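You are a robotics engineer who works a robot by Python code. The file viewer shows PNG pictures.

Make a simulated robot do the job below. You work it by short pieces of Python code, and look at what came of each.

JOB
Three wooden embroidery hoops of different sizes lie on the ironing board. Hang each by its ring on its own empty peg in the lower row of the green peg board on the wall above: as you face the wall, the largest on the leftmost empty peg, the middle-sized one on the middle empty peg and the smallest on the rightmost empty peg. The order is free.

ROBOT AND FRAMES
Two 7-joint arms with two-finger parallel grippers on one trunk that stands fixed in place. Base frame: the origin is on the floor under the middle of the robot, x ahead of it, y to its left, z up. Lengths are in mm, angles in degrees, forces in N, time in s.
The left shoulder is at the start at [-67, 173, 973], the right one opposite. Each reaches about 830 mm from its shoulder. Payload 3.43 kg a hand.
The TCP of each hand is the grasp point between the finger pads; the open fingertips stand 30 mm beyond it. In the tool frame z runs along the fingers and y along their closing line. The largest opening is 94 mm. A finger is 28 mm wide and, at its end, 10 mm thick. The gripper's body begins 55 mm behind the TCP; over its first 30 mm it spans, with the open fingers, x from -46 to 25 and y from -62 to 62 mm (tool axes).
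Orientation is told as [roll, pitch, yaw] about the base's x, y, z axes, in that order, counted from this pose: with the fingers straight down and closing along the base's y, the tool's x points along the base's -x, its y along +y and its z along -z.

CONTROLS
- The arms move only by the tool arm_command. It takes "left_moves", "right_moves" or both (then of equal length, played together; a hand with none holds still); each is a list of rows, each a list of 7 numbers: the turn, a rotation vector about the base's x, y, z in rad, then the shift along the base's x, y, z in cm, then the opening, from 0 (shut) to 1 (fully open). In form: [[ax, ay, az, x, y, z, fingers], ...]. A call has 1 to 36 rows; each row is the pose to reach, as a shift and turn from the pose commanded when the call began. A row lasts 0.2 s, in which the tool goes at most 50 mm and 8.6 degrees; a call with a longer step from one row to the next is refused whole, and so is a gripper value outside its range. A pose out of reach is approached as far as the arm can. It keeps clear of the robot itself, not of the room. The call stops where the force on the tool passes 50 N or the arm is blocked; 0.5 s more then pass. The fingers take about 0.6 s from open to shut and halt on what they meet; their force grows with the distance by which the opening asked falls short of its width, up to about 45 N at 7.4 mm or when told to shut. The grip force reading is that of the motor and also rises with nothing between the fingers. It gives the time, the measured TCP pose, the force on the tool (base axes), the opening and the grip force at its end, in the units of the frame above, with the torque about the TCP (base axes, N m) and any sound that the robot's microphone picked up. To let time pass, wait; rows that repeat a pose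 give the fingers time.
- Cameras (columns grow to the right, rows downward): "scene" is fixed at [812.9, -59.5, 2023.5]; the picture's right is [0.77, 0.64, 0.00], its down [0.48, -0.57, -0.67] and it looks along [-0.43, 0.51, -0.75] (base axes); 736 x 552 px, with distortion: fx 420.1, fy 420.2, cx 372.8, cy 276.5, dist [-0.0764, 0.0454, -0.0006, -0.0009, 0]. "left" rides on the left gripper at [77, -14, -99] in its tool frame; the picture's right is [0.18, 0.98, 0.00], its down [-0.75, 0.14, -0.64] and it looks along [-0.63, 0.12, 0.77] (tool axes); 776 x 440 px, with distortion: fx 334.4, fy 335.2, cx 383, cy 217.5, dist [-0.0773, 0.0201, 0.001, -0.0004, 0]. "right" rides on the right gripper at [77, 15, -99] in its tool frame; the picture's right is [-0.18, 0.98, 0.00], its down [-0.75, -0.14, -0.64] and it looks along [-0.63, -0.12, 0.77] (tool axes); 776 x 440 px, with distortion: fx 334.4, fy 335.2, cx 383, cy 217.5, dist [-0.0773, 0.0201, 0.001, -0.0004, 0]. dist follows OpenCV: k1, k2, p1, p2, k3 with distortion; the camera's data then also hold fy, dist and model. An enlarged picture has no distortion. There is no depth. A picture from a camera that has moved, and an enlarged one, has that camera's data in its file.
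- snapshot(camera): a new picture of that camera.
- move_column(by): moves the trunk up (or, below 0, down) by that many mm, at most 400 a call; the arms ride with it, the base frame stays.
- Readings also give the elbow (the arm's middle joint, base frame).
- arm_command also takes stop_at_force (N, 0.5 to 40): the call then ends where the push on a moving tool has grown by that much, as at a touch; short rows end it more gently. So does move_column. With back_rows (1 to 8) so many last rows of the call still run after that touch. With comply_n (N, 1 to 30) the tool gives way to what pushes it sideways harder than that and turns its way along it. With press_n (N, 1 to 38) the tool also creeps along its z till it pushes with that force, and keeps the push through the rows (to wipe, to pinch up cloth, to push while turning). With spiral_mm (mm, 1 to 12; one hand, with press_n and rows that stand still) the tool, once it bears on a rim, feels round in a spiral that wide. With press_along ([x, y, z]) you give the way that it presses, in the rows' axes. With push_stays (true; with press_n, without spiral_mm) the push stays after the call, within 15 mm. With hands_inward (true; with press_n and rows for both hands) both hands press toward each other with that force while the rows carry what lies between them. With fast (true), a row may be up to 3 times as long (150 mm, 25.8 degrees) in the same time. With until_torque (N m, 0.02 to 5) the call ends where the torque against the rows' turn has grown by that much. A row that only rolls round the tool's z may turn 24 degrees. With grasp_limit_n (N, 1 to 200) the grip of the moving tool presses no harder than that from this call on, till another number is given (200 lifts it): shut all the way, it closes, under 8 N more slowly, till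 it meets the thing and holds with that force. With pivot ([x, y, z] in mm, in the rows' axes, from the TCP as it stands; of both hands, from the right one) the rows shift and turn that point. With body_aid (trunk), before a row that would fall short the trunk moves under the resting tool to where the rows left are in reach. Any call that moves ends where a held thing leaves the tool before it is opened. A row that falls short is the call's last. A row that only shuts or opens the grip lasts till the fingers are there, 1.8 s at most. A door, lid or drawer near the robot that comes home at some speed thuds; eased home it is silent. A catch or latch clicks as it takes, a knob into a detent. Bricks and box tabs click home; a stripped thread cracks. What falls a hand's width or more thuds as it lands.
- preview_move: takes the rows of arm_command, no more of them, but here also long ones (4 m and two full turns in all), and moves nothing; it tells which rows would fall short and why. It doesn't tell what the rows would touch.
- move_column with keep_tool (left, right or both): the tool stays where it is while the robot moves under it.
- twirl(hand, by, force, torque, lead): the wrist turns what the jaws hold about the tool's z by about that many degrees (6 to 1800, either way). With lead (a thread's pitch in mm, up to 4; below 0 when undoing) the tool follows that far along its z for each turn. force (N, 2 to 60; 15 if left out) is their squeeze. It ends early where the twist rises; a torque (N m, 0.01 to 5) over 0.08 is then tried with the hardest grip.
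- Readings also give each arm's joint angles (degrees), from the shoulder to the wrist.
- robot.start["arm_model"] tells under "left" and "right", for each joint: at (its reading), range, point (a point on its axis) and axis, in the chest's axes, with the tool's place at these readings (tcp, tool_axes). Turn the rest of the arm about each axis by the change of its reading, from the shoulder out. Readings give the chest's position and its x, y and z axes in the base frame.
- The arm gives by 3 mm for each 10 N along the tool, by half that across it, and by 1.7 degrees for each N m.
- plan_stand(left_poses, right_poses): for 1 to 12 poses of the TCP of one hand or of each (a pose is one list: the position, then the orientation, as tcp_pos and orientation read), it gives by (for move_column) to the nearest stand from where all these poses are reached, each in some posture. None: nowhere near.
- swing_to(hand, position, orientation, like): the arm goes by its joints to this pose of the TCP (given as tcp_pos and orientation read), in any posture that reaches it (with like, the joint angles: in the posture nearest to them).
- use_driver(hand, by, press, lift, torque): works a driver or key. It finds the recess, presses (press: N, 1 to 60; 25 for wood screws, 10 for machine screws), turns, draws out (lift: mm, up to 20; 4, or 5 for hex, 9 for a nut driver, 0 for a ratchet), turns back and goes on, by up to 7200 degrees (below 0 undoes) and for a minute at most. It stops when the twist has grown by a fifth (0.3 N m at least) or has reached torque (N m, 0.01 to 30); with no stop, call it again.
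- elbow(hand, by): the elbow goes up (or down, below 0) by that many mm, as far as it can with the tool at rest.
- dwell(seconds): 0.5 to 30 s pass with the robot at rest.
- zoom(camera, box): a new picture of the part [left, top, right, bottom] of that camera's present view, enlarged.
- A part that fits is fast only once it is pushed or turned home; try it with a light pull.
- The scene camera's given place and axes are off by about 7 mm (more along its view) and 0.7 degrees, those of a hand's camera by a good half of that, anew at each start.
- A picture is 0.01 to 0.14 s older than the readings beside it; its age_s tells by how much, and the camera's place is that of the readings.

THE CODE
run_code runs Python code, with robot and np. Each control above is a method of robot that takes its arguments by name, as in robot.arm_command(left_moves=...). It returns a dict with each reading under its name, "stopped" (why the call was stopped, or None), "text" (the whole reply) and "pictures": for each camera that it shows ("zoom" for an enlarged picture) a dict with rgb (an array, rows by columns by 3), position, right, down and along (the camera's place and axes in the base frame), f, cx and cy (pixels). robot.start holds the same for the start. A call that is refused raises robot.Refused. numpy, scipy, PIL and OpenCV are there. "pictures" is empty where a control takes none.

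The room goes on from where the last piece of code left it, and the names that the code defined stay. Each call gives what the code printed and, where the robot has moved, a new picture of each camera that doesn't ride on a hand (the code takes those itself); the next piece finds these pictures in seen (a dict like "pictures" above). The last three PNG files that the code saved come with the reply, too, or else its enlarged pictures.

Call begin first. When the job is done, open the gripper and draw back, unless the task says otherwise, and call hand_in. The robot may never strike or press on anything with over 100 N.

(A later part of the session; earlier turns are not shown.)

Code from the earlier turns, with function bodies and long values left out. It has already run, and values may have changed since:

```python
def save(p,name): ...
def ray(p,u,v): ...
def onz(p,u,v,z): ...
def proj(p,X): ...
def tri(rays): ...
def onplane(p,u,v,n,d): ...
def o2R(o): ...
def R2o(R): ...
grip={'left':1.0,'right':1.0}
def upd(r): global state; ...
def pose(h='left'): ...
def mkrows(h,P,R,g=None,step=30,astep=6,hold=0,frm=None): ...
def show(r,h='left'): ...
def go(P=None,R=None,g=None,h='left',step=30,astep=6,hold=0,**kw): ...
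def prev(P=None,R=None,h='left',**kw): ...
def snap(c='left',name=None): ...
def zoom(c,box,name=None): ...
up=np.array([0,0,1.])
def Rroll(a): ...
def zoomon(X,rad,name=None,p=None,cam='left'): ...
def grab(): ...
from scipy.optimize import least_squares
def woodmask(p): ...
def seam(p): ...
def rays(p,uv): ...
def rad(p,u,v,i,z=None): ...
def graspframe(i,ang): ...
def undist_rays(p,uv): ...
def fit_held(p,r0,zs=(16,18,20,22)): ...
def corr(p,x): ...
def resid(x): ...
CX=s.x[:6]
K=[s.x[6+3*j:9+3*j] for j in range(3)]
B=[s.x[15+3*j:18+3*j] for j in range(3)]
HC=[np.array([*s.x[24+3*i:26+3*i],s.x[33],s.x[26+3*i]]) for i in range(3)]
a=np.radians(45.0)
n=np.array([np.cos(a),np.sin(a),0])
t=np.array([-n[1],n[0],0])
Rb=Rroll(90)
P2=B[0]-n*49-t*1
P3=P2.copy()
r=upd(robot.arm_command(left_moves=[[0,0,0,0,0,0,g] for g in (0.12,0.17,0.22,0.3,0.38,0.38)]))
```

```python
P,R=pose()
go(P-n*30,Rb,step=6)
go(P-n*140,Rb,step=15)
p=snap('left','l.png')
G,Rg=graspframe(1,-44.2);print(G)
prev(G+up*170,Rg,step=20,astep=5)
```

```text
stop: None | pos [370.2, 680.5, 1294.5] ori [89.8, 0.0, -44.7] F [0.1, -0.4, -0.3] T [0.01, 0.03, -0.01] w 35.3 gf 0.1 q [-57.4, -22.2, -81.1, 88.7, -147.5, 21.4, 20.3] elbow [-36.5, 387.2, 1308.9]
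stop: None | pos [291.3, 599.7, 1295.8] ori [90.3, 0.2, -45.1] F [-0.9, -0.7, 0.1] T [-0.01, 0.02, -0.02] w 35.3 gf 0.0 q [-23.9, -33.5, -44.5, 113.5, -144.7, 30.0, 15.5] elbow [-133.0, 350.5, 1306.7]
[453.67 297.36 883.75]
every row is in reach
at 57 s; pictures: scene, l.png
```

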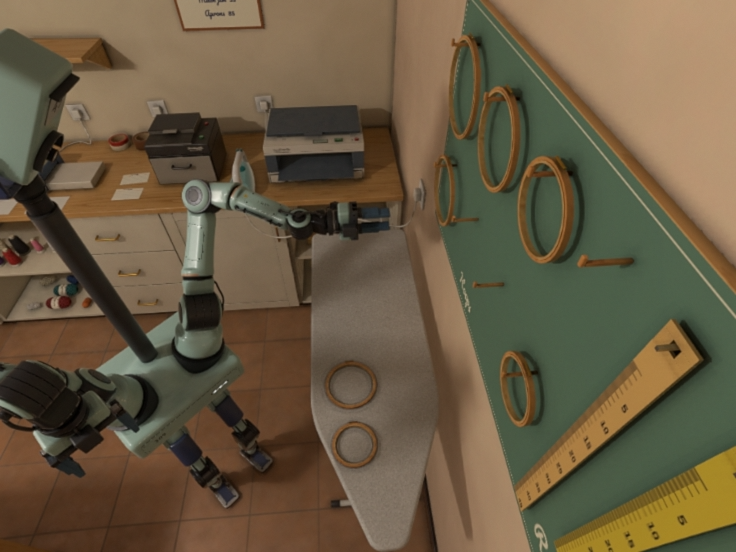

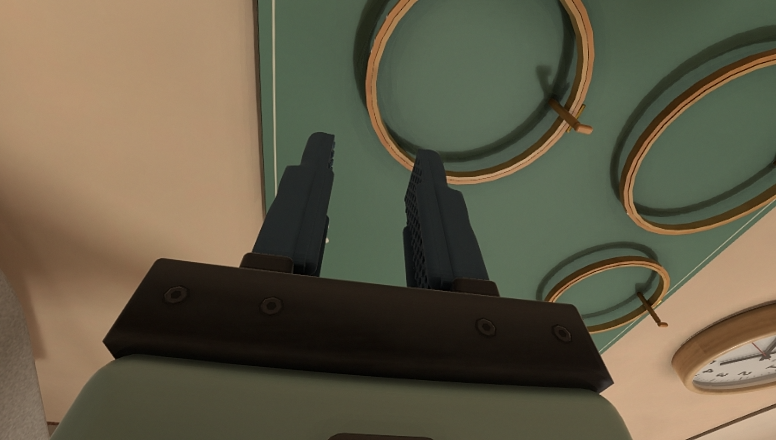

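```python
go(G+up*170,Rg,step=20,astep=5,g=0.36)
go(G+up*55,Rg,step=15,hold=2)
p=snap('left','l.png')
z=zoom('left',[260,60,560,260],'z1.png')
def fit_lying(p,i):
    p=corr(p,CX);o,d=undist_rays(p,seam(p));X=o+d*((HC[i][2]-o[2])/d[:,2])[:,None]
    k=np.abs(np.linalg.norm(X[:,:2]-HC[i][:2],axis=1)-HC[i][3])<10
    s=least_squares(lambda x:np.linalg.norm(X[k,:2]-x[:2],axis=1)-x[2],[*HC[i][:2],HC[i][3]],loss='soft_l1',f_scale=0.5)
    print('fit',s.x,k.sum(),'was',HC[i]);return s.x
fit_lying(p,1)
```

```text
stop: None | pos [452.4, 298.4, 1053.8] ori [-0.1, 0.0, 45.9] F [0.4, 0.0, -0.4] T [0.01, 0.02, -0.01] w 34.0 gf 0.1 q [-10.7, 24.6, -22.7, 78.7, -10.2, 71.4, 38.3] elbow [162.5, 253.9, 1321.0]
stop: None | pos [454.2, 296.6, 938.5] ori [-0.3, 0.0, 45.8] F [0.2, 0.2, -0.4] T [-0.01, -0.02, -0.04] w 34.0 gf 0.1 q [-6.0, 32.2, -22.3, 88.5, -8.6, 53.4, 37.5] elbow [195.8, 256.8, 1291.1]
fit [403.32 348.41  71.42] 878 was [402.82 346.81 883.75  70.93]
at 64 s; pictures: scene, l.png, z1.png
```

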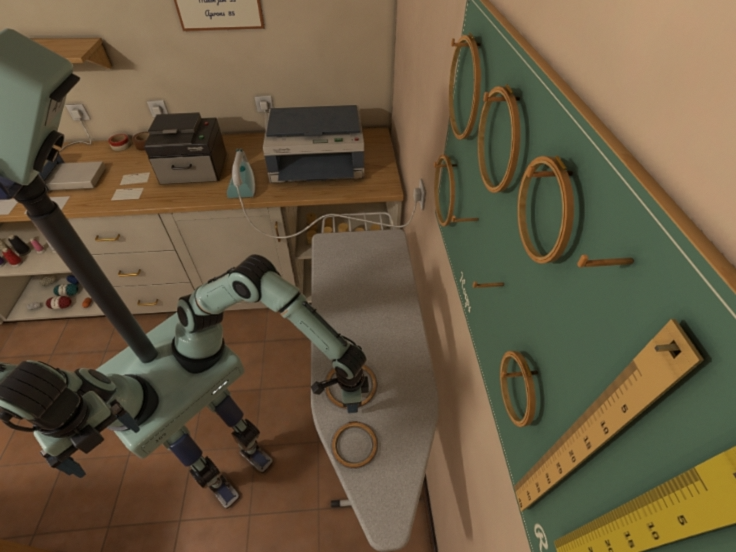

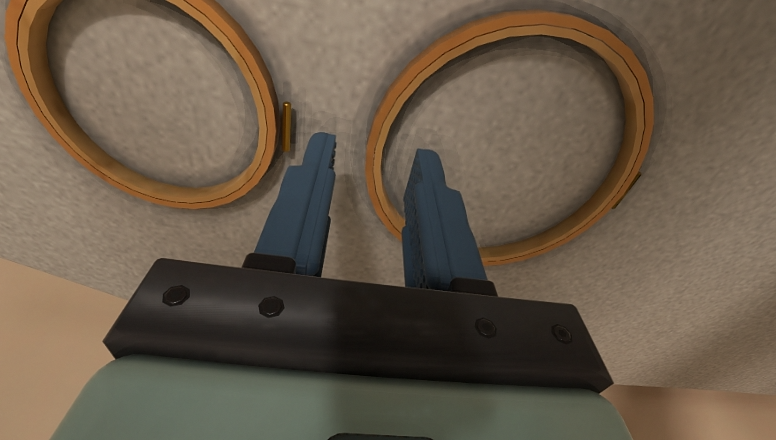

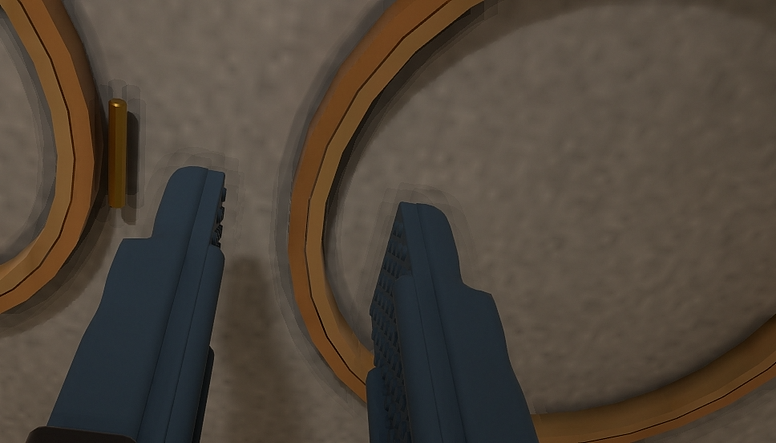

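```python
G2=G+t*1.2+n*0.7
go([G2[0],G2[1],916],Rg,step=4,stop_at_force=4)
go([G2[0],G2[1],902],Rg,step=1.5,stop_at_force=4)
z=zoom('left',[260,60,560,260],'z1.png')
```

```text
stop: None | pos [452.7, 298.9, 914.9] ori [0.3, 0.0, 45.8] F [0.8, 0.4, -0.9] T [-0.01, 0.04, -0.01] w 34.0 gf 0.0 q [-4.9, 34.3, -22.3, 89.4, -8.5, 50.5, 37.3] elbow [205.7, 255.6, 1280.8]
stop: stopped in row 8 (left hand): the force on the tool changed by as much as was asked; the commanded pose now lies on the row's line, as far along as the tool got | pos [454.2, 297.6, 909.9] ori [0.3, 0.0, 45.8] F [0.1, 0.3, 0.7] T [-0.03, -0.05, -0.05] w 34.0 gf 0.0 q [-4.6, 35.0, -22.2, 89.2, -8.3, 50.0, 37.1] elbow [210.1, 254.6, 1279.9]
at 68 s; pictures: scene, z1.png
```

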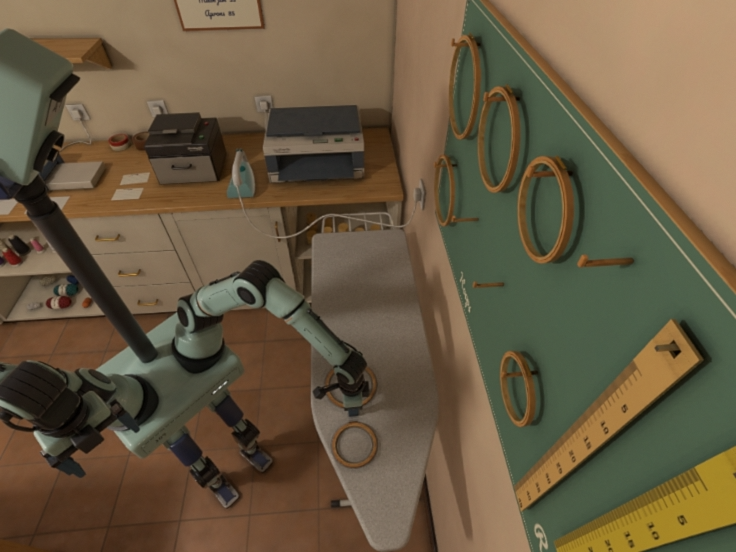

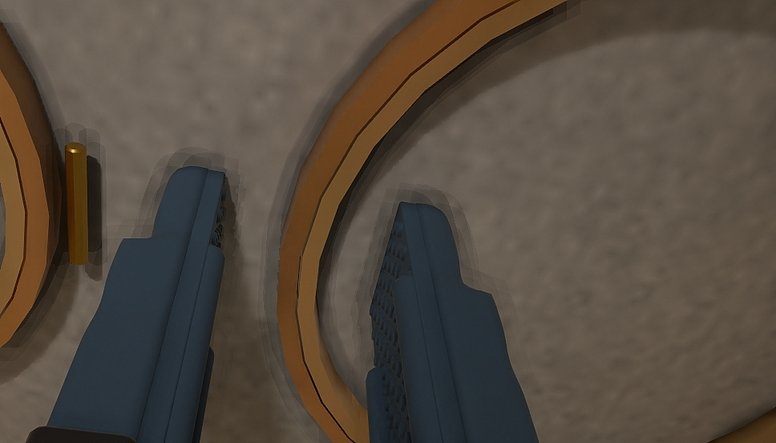

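```python
r=upd(robot.arm_command(left_moves=[[0,0,0,0,0,0.05,0.36]]));show(r)
r=upd(robot.arm_command(left_moves=[[0,0,0,0,0,0,0]]*3,grasp_limit_n=30));grip['left']=0;show(r)
pA=snap('left','l0.png')
P,R=pose()
go(P+up*30,R,step=5)
go(P+up*140,R,step=15)
pB=snap('left','l.png')
fit_held(corr(pB,CX),71,zs=(24,26))
Ppre=B[1]-n*170;Ppre[2]=1350
prev(Ppre,Rb,step=20,astep=4.5)
```

```text
stop: None | pos [453.0, 297.8, 909.2] ori [0.3, 0.0, 45.8] F [0.9, 0.0, -0.5] T [0.01, 0.03, 0.01] w 34.0 gf 0.1 q [-4.7, 34.8, -22.3, 89.4, -8.4, 49.9, 37.3] elbow [208.4, 255.4, 1281.2]
stop: None | pos [452.8, 297.6, 909.1] ori [0.0, 0.0, 45.7] F [0.4, 0.1, -0.5] T [0.01, 0.02, -0.03] w 10.7 gf 23.8 q [-4.5, 34.7, -22.1, 89.6, -8.2, 49.7, 37.0] elbow [209.1, 254.8, 1280.6]
stop: None | pos [453.0, 297.9, 940.9] ori [-0.1, 0.0, 45.7] F [0.1, 0.2, 0.1] T [-0.05, -0.04, 0.02] w 0.0 gf 4.0 q [-6.0, 31.8, -22.4, 88.4, -8.7, 53.9, 37.4] elbow [197.2, 254.6, 1291.9]
stop: stopped in row 3 (left hand): the held thing left the tool; the commanded pose is now the measured one | pos [452.5, 297.1, 947.6] ori [0.0, 0.0, 45.7] F [0.0, 0.2, -0.5] T [0.05, 0.01, -0.01] w 0.0 gf 3.5 q [-6.4, 31.2, -22.5, 88.0, -8.9, 55.0, 37.5] elbow [196.1, 252.0, 1298.3]
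24 [15.57 51.42 54.41] 460 0.12
26 [14.57 52.4  55.28] 461 0.12
every row is in reach
at 74 s; pictures: scene, l0.png, l.png
```

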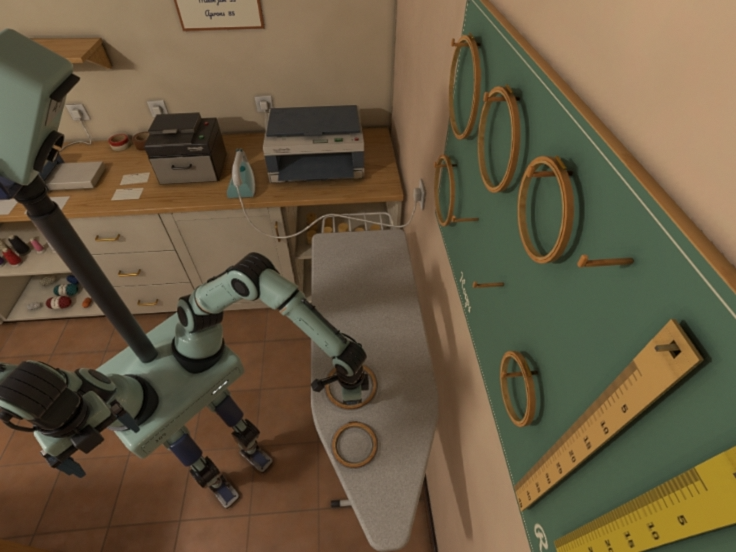

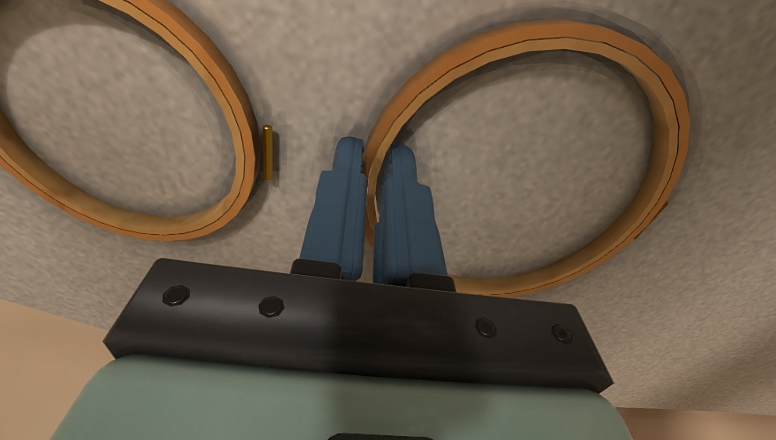

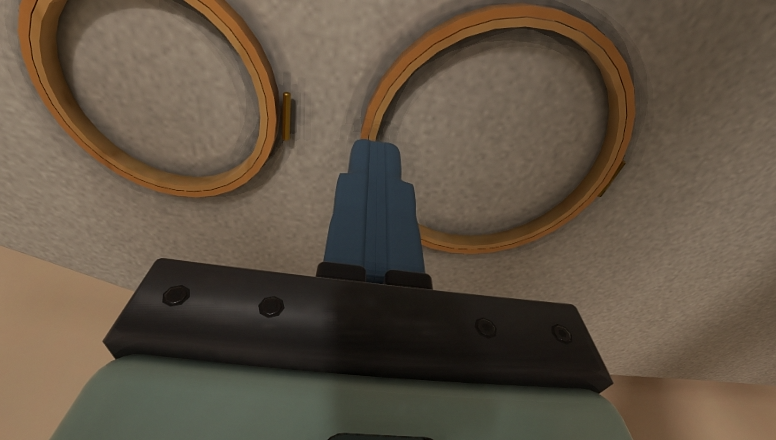

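```python
x=fit_lying(pB,1);HC[1][:2]=x[:2]
G,Rg=graspframe(1,-44.2)
go([G[0],G[1],926],Rg,step=5,stop_at_force=3)
r=go([G[0],G[1],908],Rg,step=1,stop_at_force=2.5);print(r['text'][:400])
z=zoom('left',[260,60,560,260],'z1.png')
go([G[0],G[1],930],Rg,step=5)
Q=G+t*35
go([Q[0],Q[1],930],Rg,step=10)
go([Q[0],Q[1],916],Rg,step=3,stop_at_force=3)
r=go([Q[0],Q[1],900],Rg,step=1,stop_at_force=2.5)
z=zoom('left',[260,60,560,260],'z2.png')
go([Q[0],Q[1],940],Rg,step=8)
```

```text
fit [404.58 349.28  71.56] 730 was [402.82 346.81 883.75  70.93]
stop: None | pos [457.2, 300.9, 929.5] ori [-0.1, 0.0, 45.7] F [-0.3, -0.4, 0.0] T [0.01, 0.0, -0.03] w 0.0 gf 3.5 q [-4.9, 33.5, -22.1, 87.4, -8.2, 53.0, 36.7] elbow [202.2, 254.8, 1288.0]
stop: stopped in row 13 (left hand): the force on the tool changed by as much as was asked; the commanded pose now lies on the row's line, as far along as the tool got | pos [456.0, 300.2, 920.1] ori [0.0, 0.0, 45.7] F [-0.4, -0.2, 1.0] T [0.01, -0.04, -0.02] w 0.0 gf 3.9 q [-4.6, 34.3, -22.1, 88.0, -8.1, 51.5, 36.7] elbow [204.5, 257.5, 1281.3]
time_s: 78.9
left_tcp_pos: [456.0, 300.2, 920.1]
left_orientation: [0.0, 0.0, 45.7]
left_ft_force: [-0.4, -0.2, 1.0]
left_torque: [0.01, -0.04, -0.02]
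left_width: 0.0
left_grasp_force: 3.9
left_joint angles: [-4.6, 34.3, -22.1, 88.0, -8.1, 51.5, 36.7]
left_elbow: [204.5, 257.5, 1281.3]
right_tcp_pos: [285.4, -174.4, 1284.2]
right_orientation: [0.2, 0.1, 0.1]
right_ft_force: [0.4, 0.7, -0.2]
right_
stop: None | pos [456.3, 299.3, 931.0] ori [0.0, 0.0, 45.7] F [-0.8, 0.3, -0.6] T [0.0, -0.01, -0.01] w 0.0 gf 4.1 q [-5.3, 33.1, -22.2, 87.9, -8.4, 52.9, 37.0] elbow [197.8, 258.0, 1287.1]
stop: None | pos [430.2, 323.0, 931.1] ori [0.0, -0.1, 46.3] F [-0.4, 0.1, -0.1] T [-0.02, 0.01, 0.03] w 0.0 gf 3.4 q [-3.2, 29.4, -23.2, 93.1, -9.0, 50.3, 34.5] elbow [185.4, 268.7, 1297.2]
stop: None | pos [431.6, 326.3, 915.5] ori [-0.1, -0.1, 45.8] F [-0.3, 0.7, -0.8] T [0.0, 0.01, -0.03] w 0.0 gf 3.5 q [-2.1, 30.8, -22.9, 93.5, -8.7, 48.3, 33.5] elbow [189.8, 270.2, 1291.3]
stop: stopped in row 9 (left hand): the force on the tool changed by as much as was asked; the commanded pose now lies on the row's line, as far along as the tool got | pos [430.9, 325.8, 910.1] ori [-0.1, -0.1, 45.8] F [0.4, 0.9, -0.8] T [-0.01, 0.0, 0.01] w 0.0 gf 3.8 q [-1.9, 31.4, -22.8, 93.7, -8.5, 47.6, 33.4] elbow [192.3, 269.1, 1289.0]
stop: None | pos [430.2, 324.4, 941.8] ori [-0.1, -0.1, 45.8] F [0.0, -0.3, 0.0] T [-0.01, 0.02, -0.02] w 0.0 gf 3.6 q [-3.7, 28.2, -23.2, 92.8, -9.3, 51.8, 34.1] elbow [178.4, 268.8, 1304.4]
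at 86 s; pictures: scene, z1.png, z2.png
```

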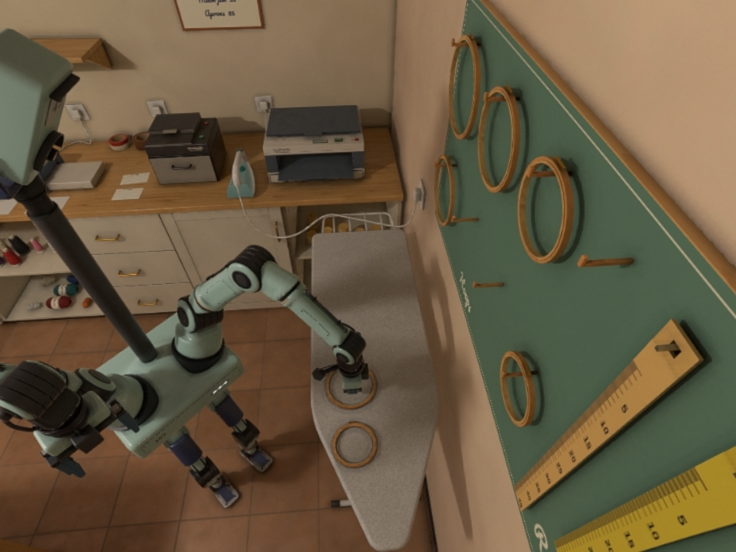

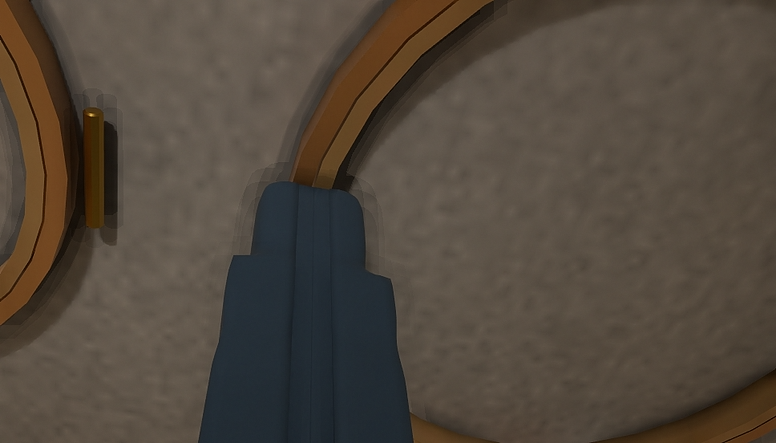

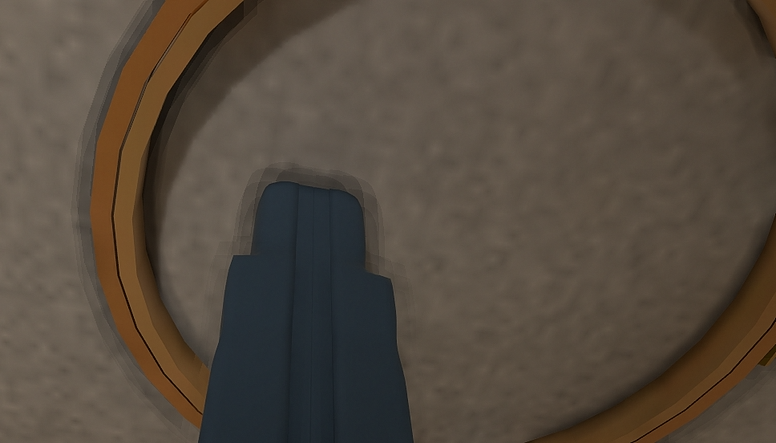

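```python
go([G[0],G[1],940],Rg,step=10,g=0.36,hold=3)
p=snap();x=fit_lying(p,1)
go([G[0],G[1],916],Rg,step=4,stop_at_force=4)
go([G[0],G[1],902],Rg,step=1.5,stop_at_force=4)
z=zoom('left',[300,100,460,240],'z1.png')
r=upd(robot.arm_command(left_moves=[[0,0,0,0,0,0,g] for g in (0.25,0.18,0.12,0,0,0)],grasp_limit_n=200));grip['left']=0;show(r)
show(upd(robot.dwell(seconds=0.6)))
z=zoom('left',[300,100,460,240],'z2.png')
P,R=pose()
go(P+up*5,R,step=1)
z=zoom('left',[300,100,460,240],'z3.png')
```

```text
stop: None | pos [455.1, 299.3, 939.8] ori [-0.1, 0.4, 45.7] F [-0.2, -0.8, -0.3] T [0.02, -0.01, 0.02] w 34.2 gf 0.0 q [-5.4, 32.4, -22.2, 87.4, -8.3, 54.5, 36.7] elbow [199.2, 257.3, 1287.9]
fit [403.75 347.96  70.99] 893 was [404.58 349.28 883.75  70.93]
stop: None | pos [456.0, 300.8, 916.7] ori [0.4, -0.1, 45.8] F [0.0, -0.4, -0.4] T [-0.04, 0.0, 0.0] w 34.2 gf 0.1 q [-4.7, 34.6, -22.3, 88.4, -8.4, 51.0, 37.0] elbow [205.0, 252.8, 1279.6]
stop: stopped in row 8 (left hand): the force on the tool changed by as much as was asked; the commanded pose now lies on the row's line, as far along as the tool got | pos [454.4, 301.0, 910.0] ori [-0.1, -0.1, 45.8] F [0.0, -0.1, 1.2] T [0.0, 0.01, -0.03] w 34.2 gf 0.1 q [-4.2, 34.9, -22.0, 89.0, -8.0, 49.8, 36.6] elbow [208.6, 256.5, 1278.4]
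stop: None | pos [454.9, 301.1, 912.7] ori [-0.1, -0.1, 45.8] F [0.0, 0.6, -0.1] T [0.0, 0.02, 0.01] w 10.0 gf 44.5 q [-4.2, 34.8, -22.0, 88.8, -8.0, 50.1, 36.6] elbow [209.3, 257.3, 1278.8]
stop: None | pos [454.9, 301.1, 912.7] ori [-0.1, -0.1, 45.8] F [0.5, 0.1, 0.3] T [0.0, 0.02, -0.01] w 10.0 gf 45.3 q [-4.2, 34.8, -22.0, 88.8, -8.0, 50.1, 36.6] elbow [209.3, 257.3, 1278.8]
stop: None | pos [456.6, 300.1, 916.6] ori [-0.2, -0.1, 45.8] F [-0.5, -0.8, 0.2] T [0.03, -0.01, -0.01] w 10.0 gf 45.0 q [-4.4, 34.4, -22.1, 88.7, -8.1, 50.6, 36.6] elbow [205.8, 255.6, 1282.7]
at 95 s; pictures: scene, z1.png, z2.png, z3.png
```

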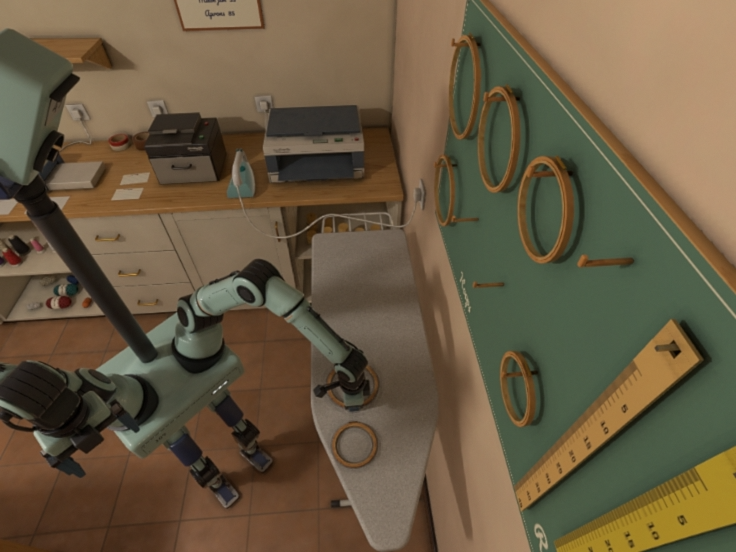

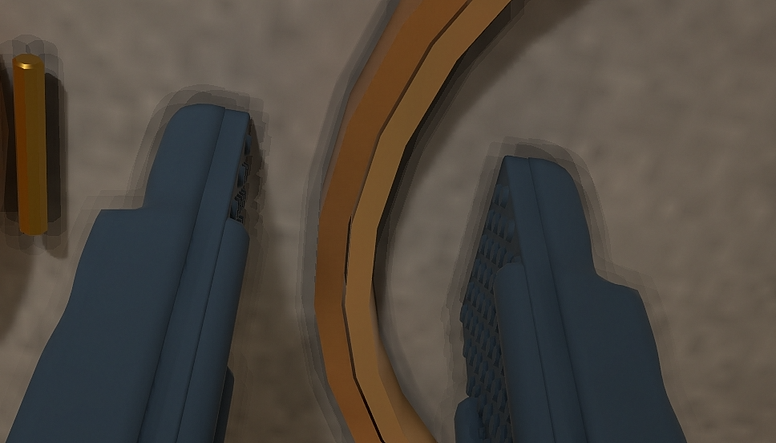

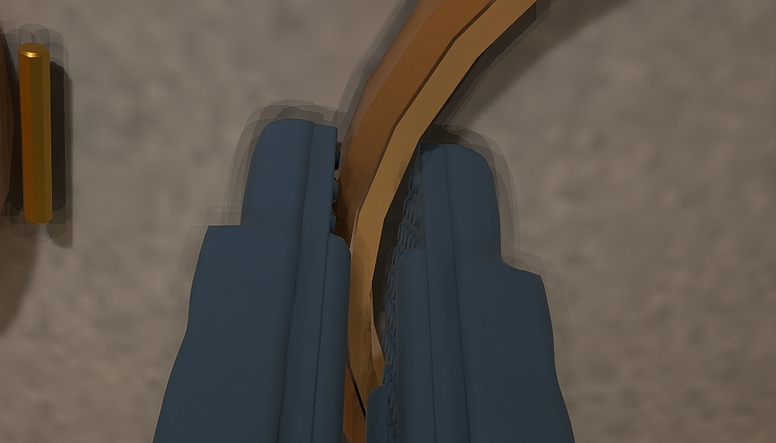

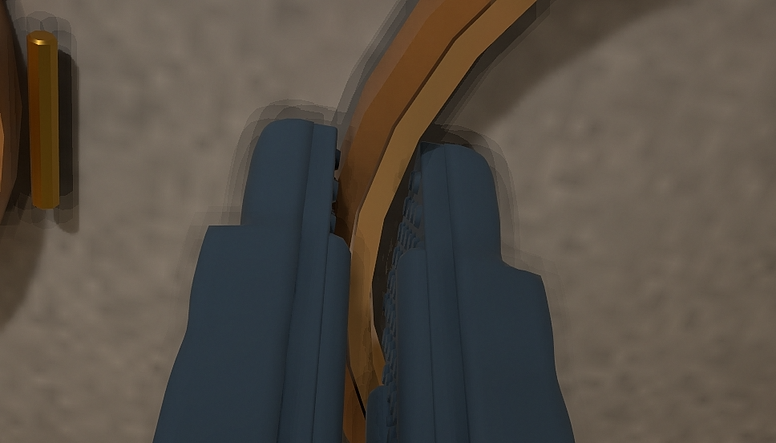

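```python
pA=snap('left','l0.png');fit_held(corr(pA,CX),71,zs=(24,26,28))
go(P+up*25,R,step=3)
show(upd(robot.dwell(seconds=2)))
pB=snap('left','l.png');fit_held(corr(pB,CX),71,zs=(24,26,28))
```

```text
24 [ 0.98 69.42 68.67] 846 0.18
26 [-0.32 70.69 69.79] 846 0.19
28 [-1.61 71.96 70.91] 846 0.19
stop: None | pos [454.5, 302.1, 937.8] ori [-0.2, -0.1, 45.8] F [0.2, -0.1, 0.3] T [-0.03, -0.04, -0.02] w 10.0 gf 44.5 q [-5.5, 32.2, -22.4, 88.2, -8.6, 53.4, 36.9] elbow [198.0, 255.0, 1287.8]
stop: None | pos [454.6, 302.1, 937.7] ori [-0.2, -0.1, 45.8] F [0.1, -0.6, -0.9] T [-0.03, -0.01, -0.01] w 10.0 gf 44.4 q [-5.5, 32.2, -22.3, 88.2, -8.6, 53.4, 36.9] elbow [198.0, 255.0, 1287.8]
24 [ 1.26 67.77 68.75] 816 0.18
26 [-0.03 69.04 69.87] 816 0.18
28 [-1.33 70.32 70.99] 816 0.19
at 99 s; pictures: scene, l0.png, l.png
```

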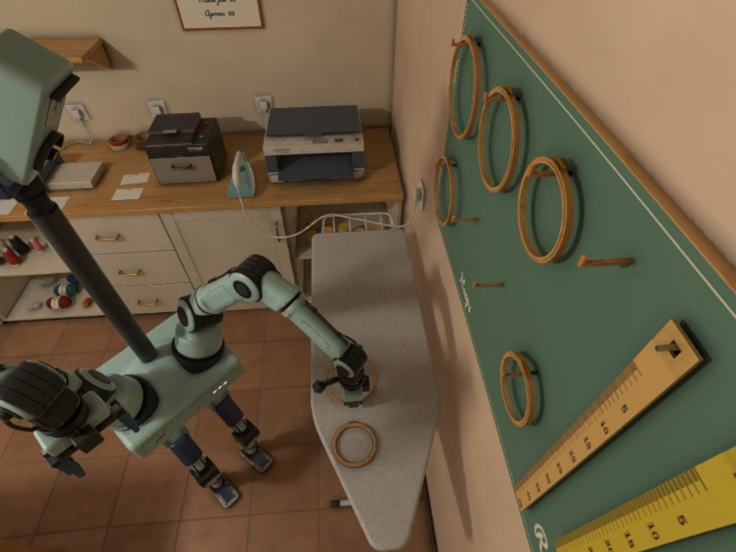

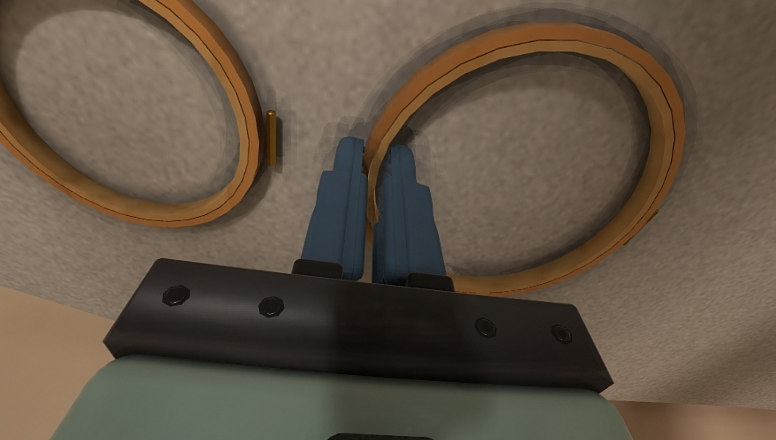

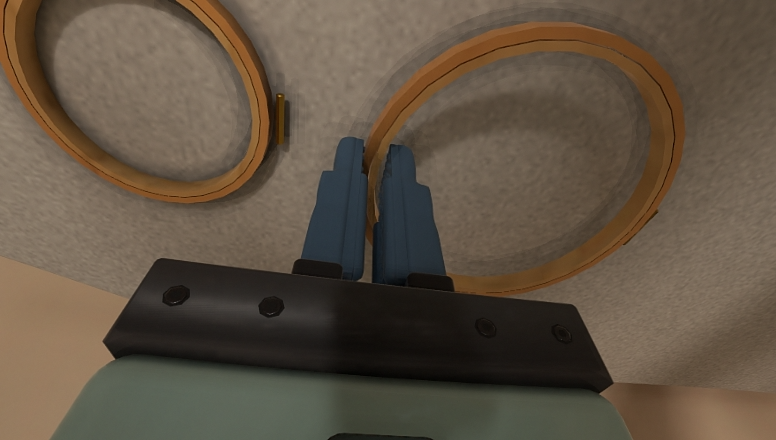

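```python
rows=[[0,0,0,0,0,z,0] for z in (1.5,0,1.5,0,2,0)]+[[0,0,0,x,x,0,0] for x in (1,0,1,0,0)]
show(upd(robot.arm_command(left_moves=rows)))
pC=snap('left','l.png')
def campts(p):
    s_=seam(p);return s_[s_[:,0]>420]
from scipy.spatial import cKDTree
def slip(p,q):
    d,_=cKDTree(campts(p)).query(campts(q));print('seam shift px: median',np.median(d),'p75',np.percentile(d,75))
slip(pA,pB);slip(pB,pC)
```

```text
stop: None | pos [453.5, 301.6, 938.4] ori [-0.2, -0.1, 45.8] F [0.3, 0.4, 0.4] T [-0.03, 0.02, -0.02] w 10.0 gf 44.8 q [-5.5, 32.0, -22.4, 88.3, -8.6, 53.5, 36.8] elbow [197.6, 256.2, 1291.7]
seam shift px: median 0.0 p75 0.0
seam shift px: median 0.0 p75 0.0
at 101 s; pictures: scene, l.png
```

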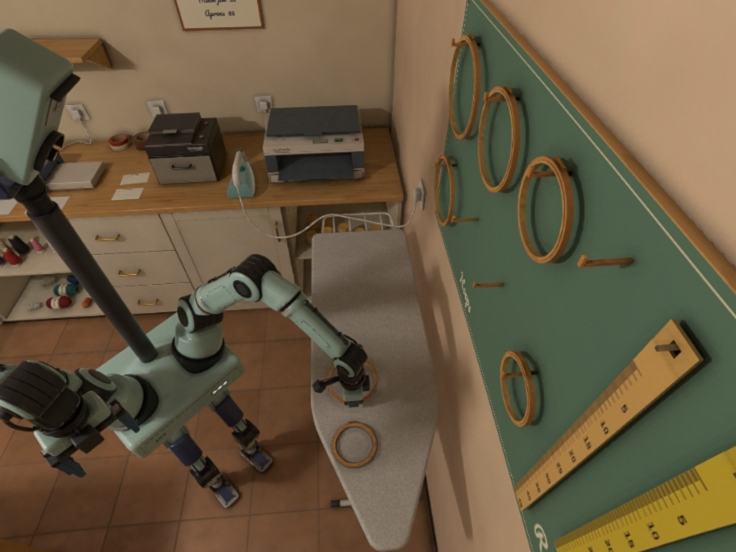

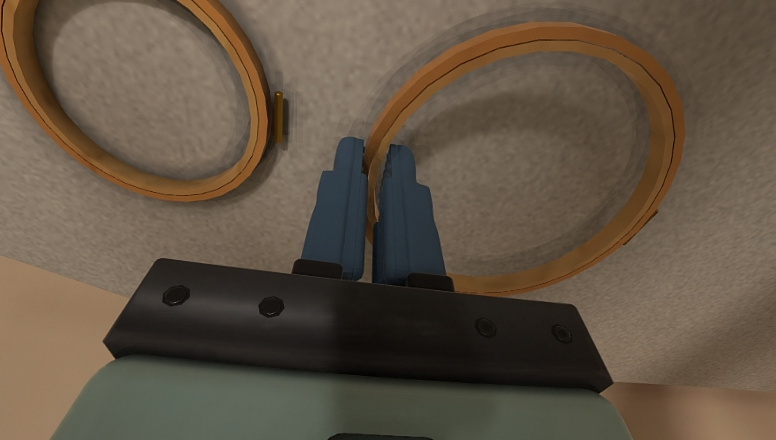

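```python
P,R=pose()
go(P+up*110,R,step=15)
Ppre=B[1]-n*170;Ppre[2]=1352
r=prev(Ppre,Rb,step=20,astep=4)
if 'every row' in r['text']:
    go(Ppre,Rb,step=20,astep=4)
    p=snap('left','l.png');slip(pC,p)
    print(proj(corr(p,CX),[K[1],B[1]]))
    P2=B[1]-n*49;P2[2]=1352
    prev(P2,Rb,step=8)
```

```text
stop: None | pos [454.7, 302.5, 1047.8] ori [-0.2, -0.1, 45.8] F [-0.7, -0.2, 0.3] T [-0.01, -0.01, 0.0] w 10.0 gf 44.8 q [-10.0, 24.9, -22.6, 79.0, -10.2, 70.5, 37.8] elbow [164.4, 254.4, 1319.0]
every row is in reach
stop: None | pos [443.2, 473.9, 1352.7] ori [90.7, -0.1, -44.9] F [-0.3, -0.5, 0.2] T [0.04, 0.01, 0.02] w 10.0 gf 44.9 q [-27.9, -7.5, -31.4, 99.7, -122.9, 44.0, 12.0] elbow [1.3, 306.4, 1361.9]
seam shift px: median 25.079872407968907 p75 96.62815324738438
[[525.15 130.4 ]
 [497.54 101.66]]
every row is in reach
at 110 s; pictures: scene, l.png
```

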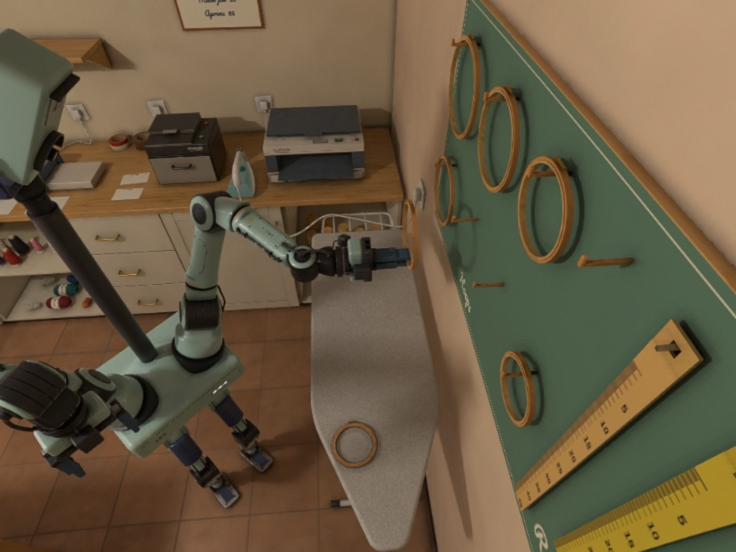

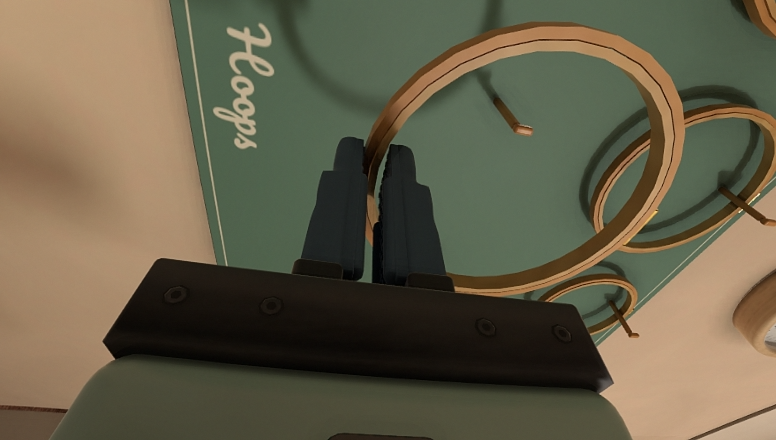

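```python
P2=B[1]-n*51-t*0;P2[2]=1352
P1=P2-n*55
go(P1,Rb,step=10)
go(P2,Rb,step=5,stop_at_force=5)
p=snap('left','l.png')
zs=zoom('scene',[410,180,530,280],'z1.png')
```

```text
stop: None | pos [490.9, 518.8, 1351.1] ori [90.2, 0.1, -44.9] F [0.6, -0.5, 0.5] T [0.01, 0.0, -0.03] w 10.0 gf 44.1 q [-21.5, 4.9, -38.0, 84.9, -119.2, 30.1, 16.0] elbow [61.9, 283.1, 1359.6]
stop: None | pos [529.2, 561.5, 1351.3] ori [89.6, 0.1, -44.9] F [-0.5, 0.6, -0.1] T [0.01, 0.02, 0.01] w 10.0 gf 45.6 q [-12.4, 16.6, -41.2, 68.6, -105.3, 18.1, 10.6] elbow [121.7, 272.8, 1336.7]
at 116 s; pictures: scene, l.png, z1.png
```

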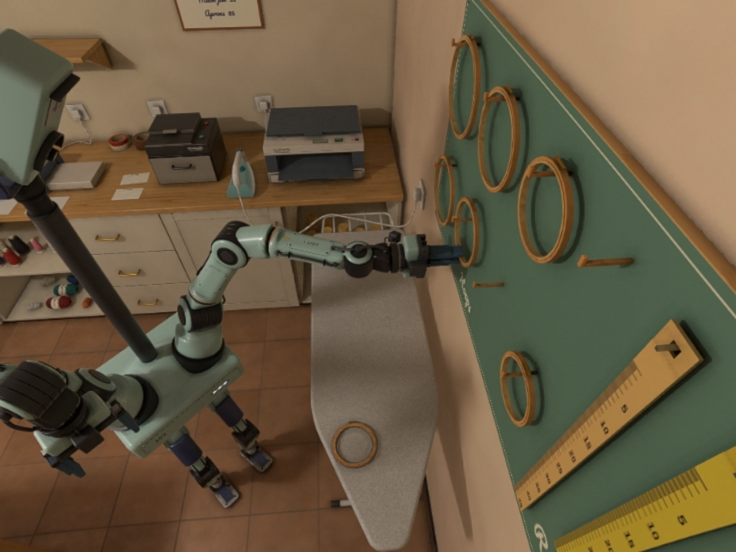

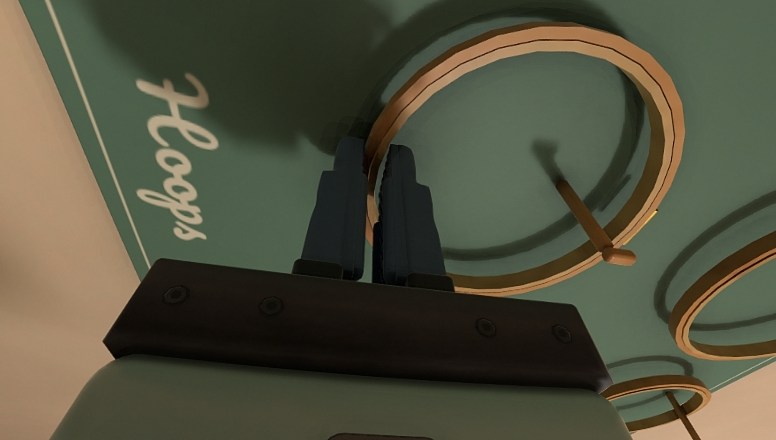

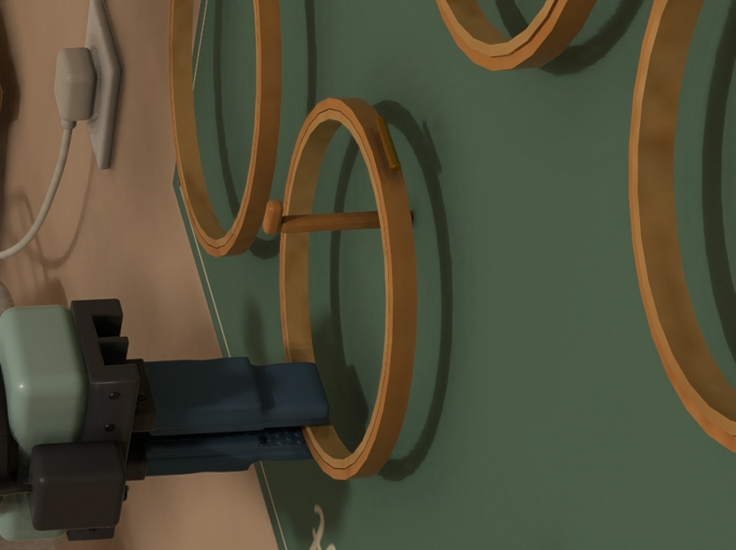

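```python
P3=P2+t*0.5-n*1;P3[2]=1333
go(P3,Rb,step=4,stop_at_force=3)
P3[2]=1316
go(P3,Rb,step=1,stop_at_force=2.5)
p=snap('left','l.png')
zs=zoom('scene',[410,180,530,280],'z1.png')
zoom('left',[560,160,736,300],'z2.png');
```

```text
stop: None | pos [527.0, 556.5, 1333.8] ori [90.0, 0.0, -45.4] F [-0.6, 0.0, 0.1] T [0.01, 0.05, 0.02] w 10.0 gf 45.0 q [-11.7, 15.4, -39.3, 73.7, -119.2, 20.2, 23.9] elbow [114.1, 275.3, 1338.8]
stop: stopped in row 12 (left hand): the force on the tool changed by as much as was asked; the commanded pose now lies on the row's line, as far along as the tool got | pos [528.6, 557.6, 1326.3] ori [90.0, -0.1, -44.9] F [0.1, 0.0, -0.5] T [0.03, 0.01, -0.03] w 10.0 gf 44.9 q [-11.0, 15.7, -38.8, 74.6, -121.4, 21.2, 26.4] elbow [117.3, 274.5, 1338.5]
at 120 s; pictures: scene, l.png, z1.png, z2.png
```

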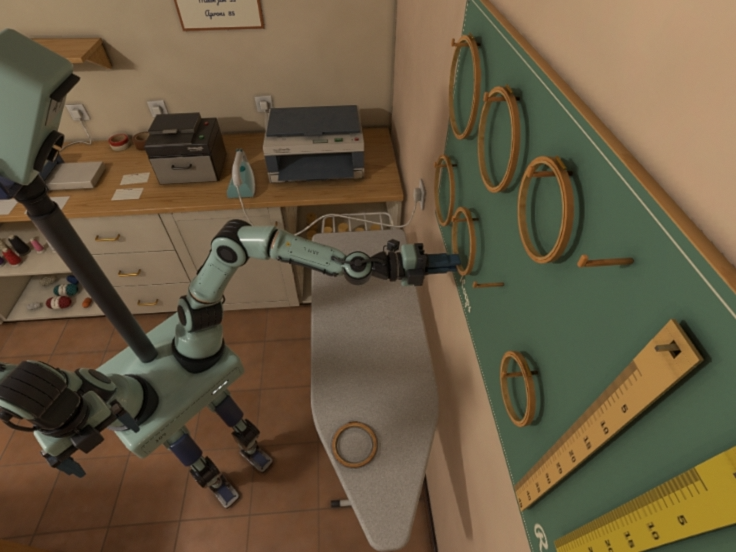

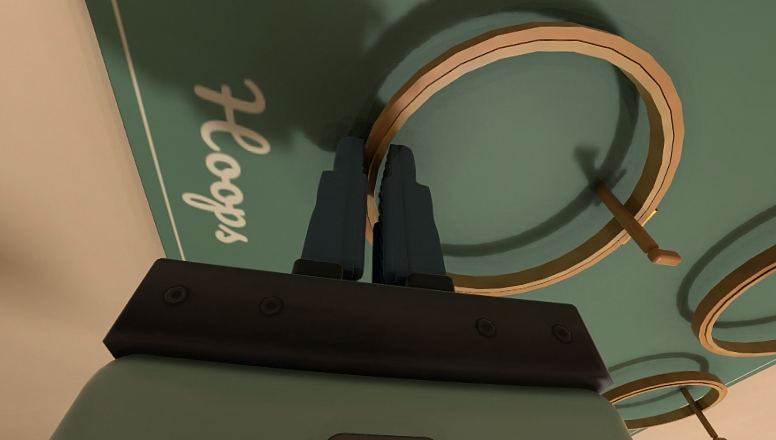

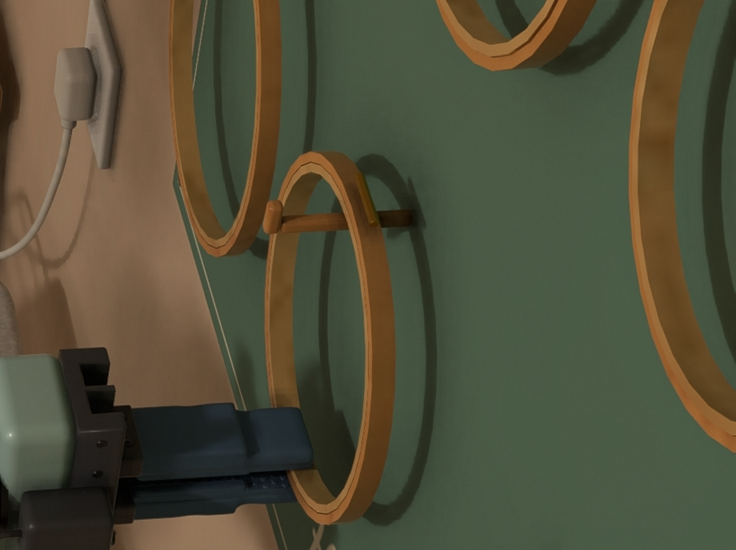

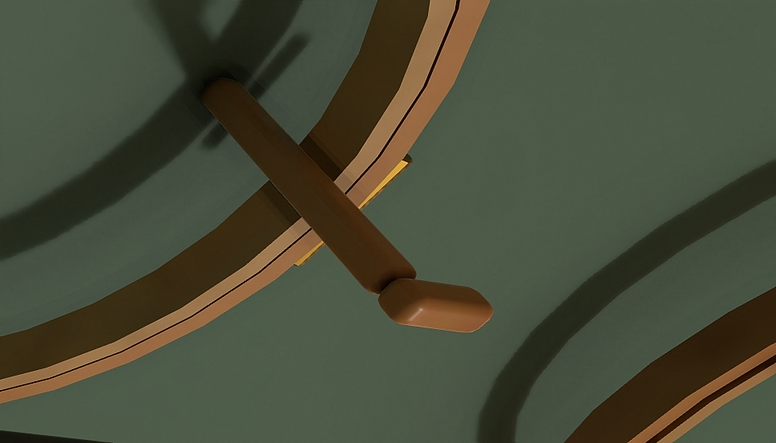

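```python
r=upd(robot.arm_command(left_moves=[[0,0,0,0,0,0,g] for g in (0.12,0.17,0.22,0.3,0.38,0.38)]));grip['left']=0.38;show(r)
upd(robot.dwell(seconds=1.0))
p=snap('left','l.png')
zs=zoom('scene',[410,180,530,280],'z1.png')
```

```text
stop: None | pos [528.3, 557.7, 1327.8] ori [90.1, -0.1, -44.9] F [0.2, -0.5, 0.0] T [0.0, 0.01, -0.01] w 35.7 gf 0.0 q [-11.1, 15.7, -38.8, 74.4, -120.9, 21.1, 25.8] elbow [117.3, 274.5, 1338.5]
at 123 s; pictures: scene, l.png, z1.png
```

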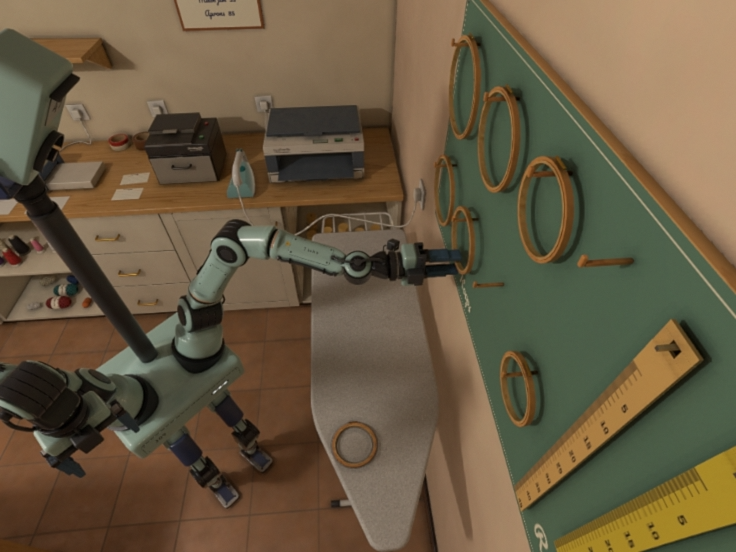

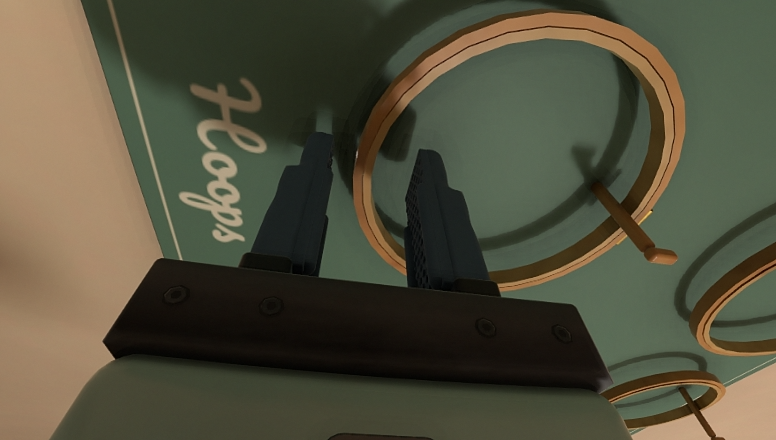

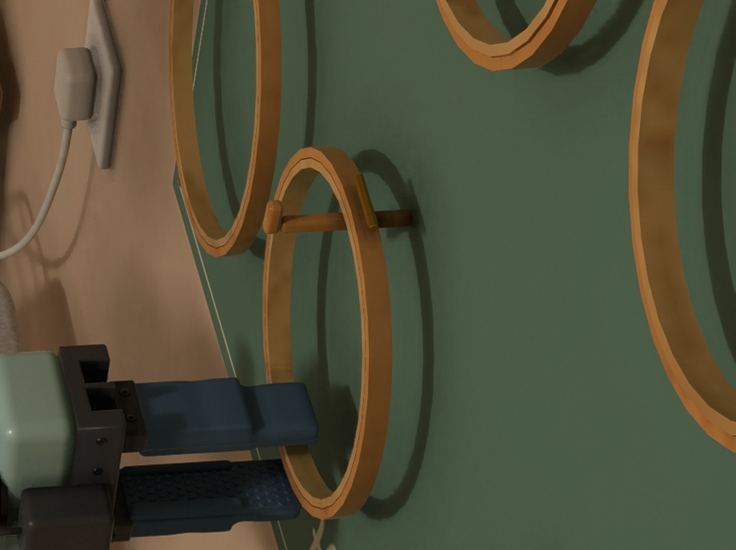

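```python
P,R=pose()
go(P-n*30,Rb,step=6)
go(P-n*130,Rb,step=15)
p=snap('left','l.png')
def hangpose(i,r,phi,dn,dz):
    R=Rroll(90+phi)
    c=B[i]-n*dn+up*(3-(r-4.7)+dz)
    return c-R[:,1]*r,R
for phi in (0,20,30,40):
    for dn,dz in ((51,0),(51,22),(41,25),(35,30)):
        P,R=hangpose(2,56,phi,dn,dz);print(phi,dn,dz,P.round(),end=' ');prev(P,R)
```

```text
stop: None | pos [506.9, 536.7, 1327.8] ori [90.1, -0.1, -44.9] F [-0.7, 0.0, -0.3] T [-0.01, -0.02, -0.03] w 35.7 gf 0.0 q [-15.3, 9.6, -37.2, 82.8, -124.6, 27.0, 25.4] elbow [83.5, 280.5, 1353.1]
stop: None | pos [437.4, 466.1, 1328.1] ori [90.1, -0.1, -44.9] F [0.1, -0.6, -0.3] T [-0.04, -0.01, 0.01] w 35.7 gf 0.1 q [-24.2, -8.1, -28.3, 105.1, -126.4, 46.1, 17.4] elbow [-8.5, 302.5, 1360.4]
0 51 0 [ 656.  432. 1353.] every row is in reach
0 51 22 [ 656.  432. 1375.] every row is in reach
0 41 25 [ 663.  439. 1378.] left hand would fall short: row 8 (row 8: the arm is stretched; short by 10.0 mm and 0.0 degrees; no clear posture reaches the last pose from here; with body_aid the robot looks for a place from which the rows are in reach)
0 35 30 [ 667.  443. 1383.] left hand would fall short: row 8 (row 8: the arm is stretched; short by 17.0 mm and 0.0 degrees; no clear posture reaches the last pose from here; with body_aid the robot looks for a place from which the rows are in reach)
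20 51 0 [ 643.  446. 1357.] every row is in reach
20 51 22 [ 643.  446. 1379.] every row is in reach
20 41 25 [ 650.  453. 1382.] every row is in reach
20 35 30 [ 654.  457. 1387.] left hand would fall short: row 8 (row 8: the arm is stretched; short by 10.0 mm and 1.0 degrees; no clear posture reaches the last pose from here; with body_aid the robot looks for a place from which the rows are in reach)
30 51 0 [ 636.  452. 1361.] every row is in reach
30 51 22 [ 636.  452. 1383.] every row is in reach
30 41 25 [ 643.  459. 1386.] every row is in reach
30 35 30 [ 648.  463. 1391.] left hand would fall short: row 8 (row 8: the arm is stretched; short by 8.0 mm and 1.0 degrees; no clear posture reaches the last pose from here; with body_aid the robot looks for a place from which the rows are in reach)
40 51 0 [ 631.  458. 1366.] every row is in reach
40 51 22 [ 631.  458. 1388.] every row is in reach
40 41 25 [ 638.  465. 1391.] every row is in reach
40 35 30 [ 642.  469. 1396.] left hand would fall short: row 8 (row 8: the arm is stretched; short by 8.0 mm and 1.0 degrees; no clear posture reaches the last pose from here; with body_aid the robot looks for a place from which the rows are in reach)
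at 126 s; pictures: scene, l.png
```

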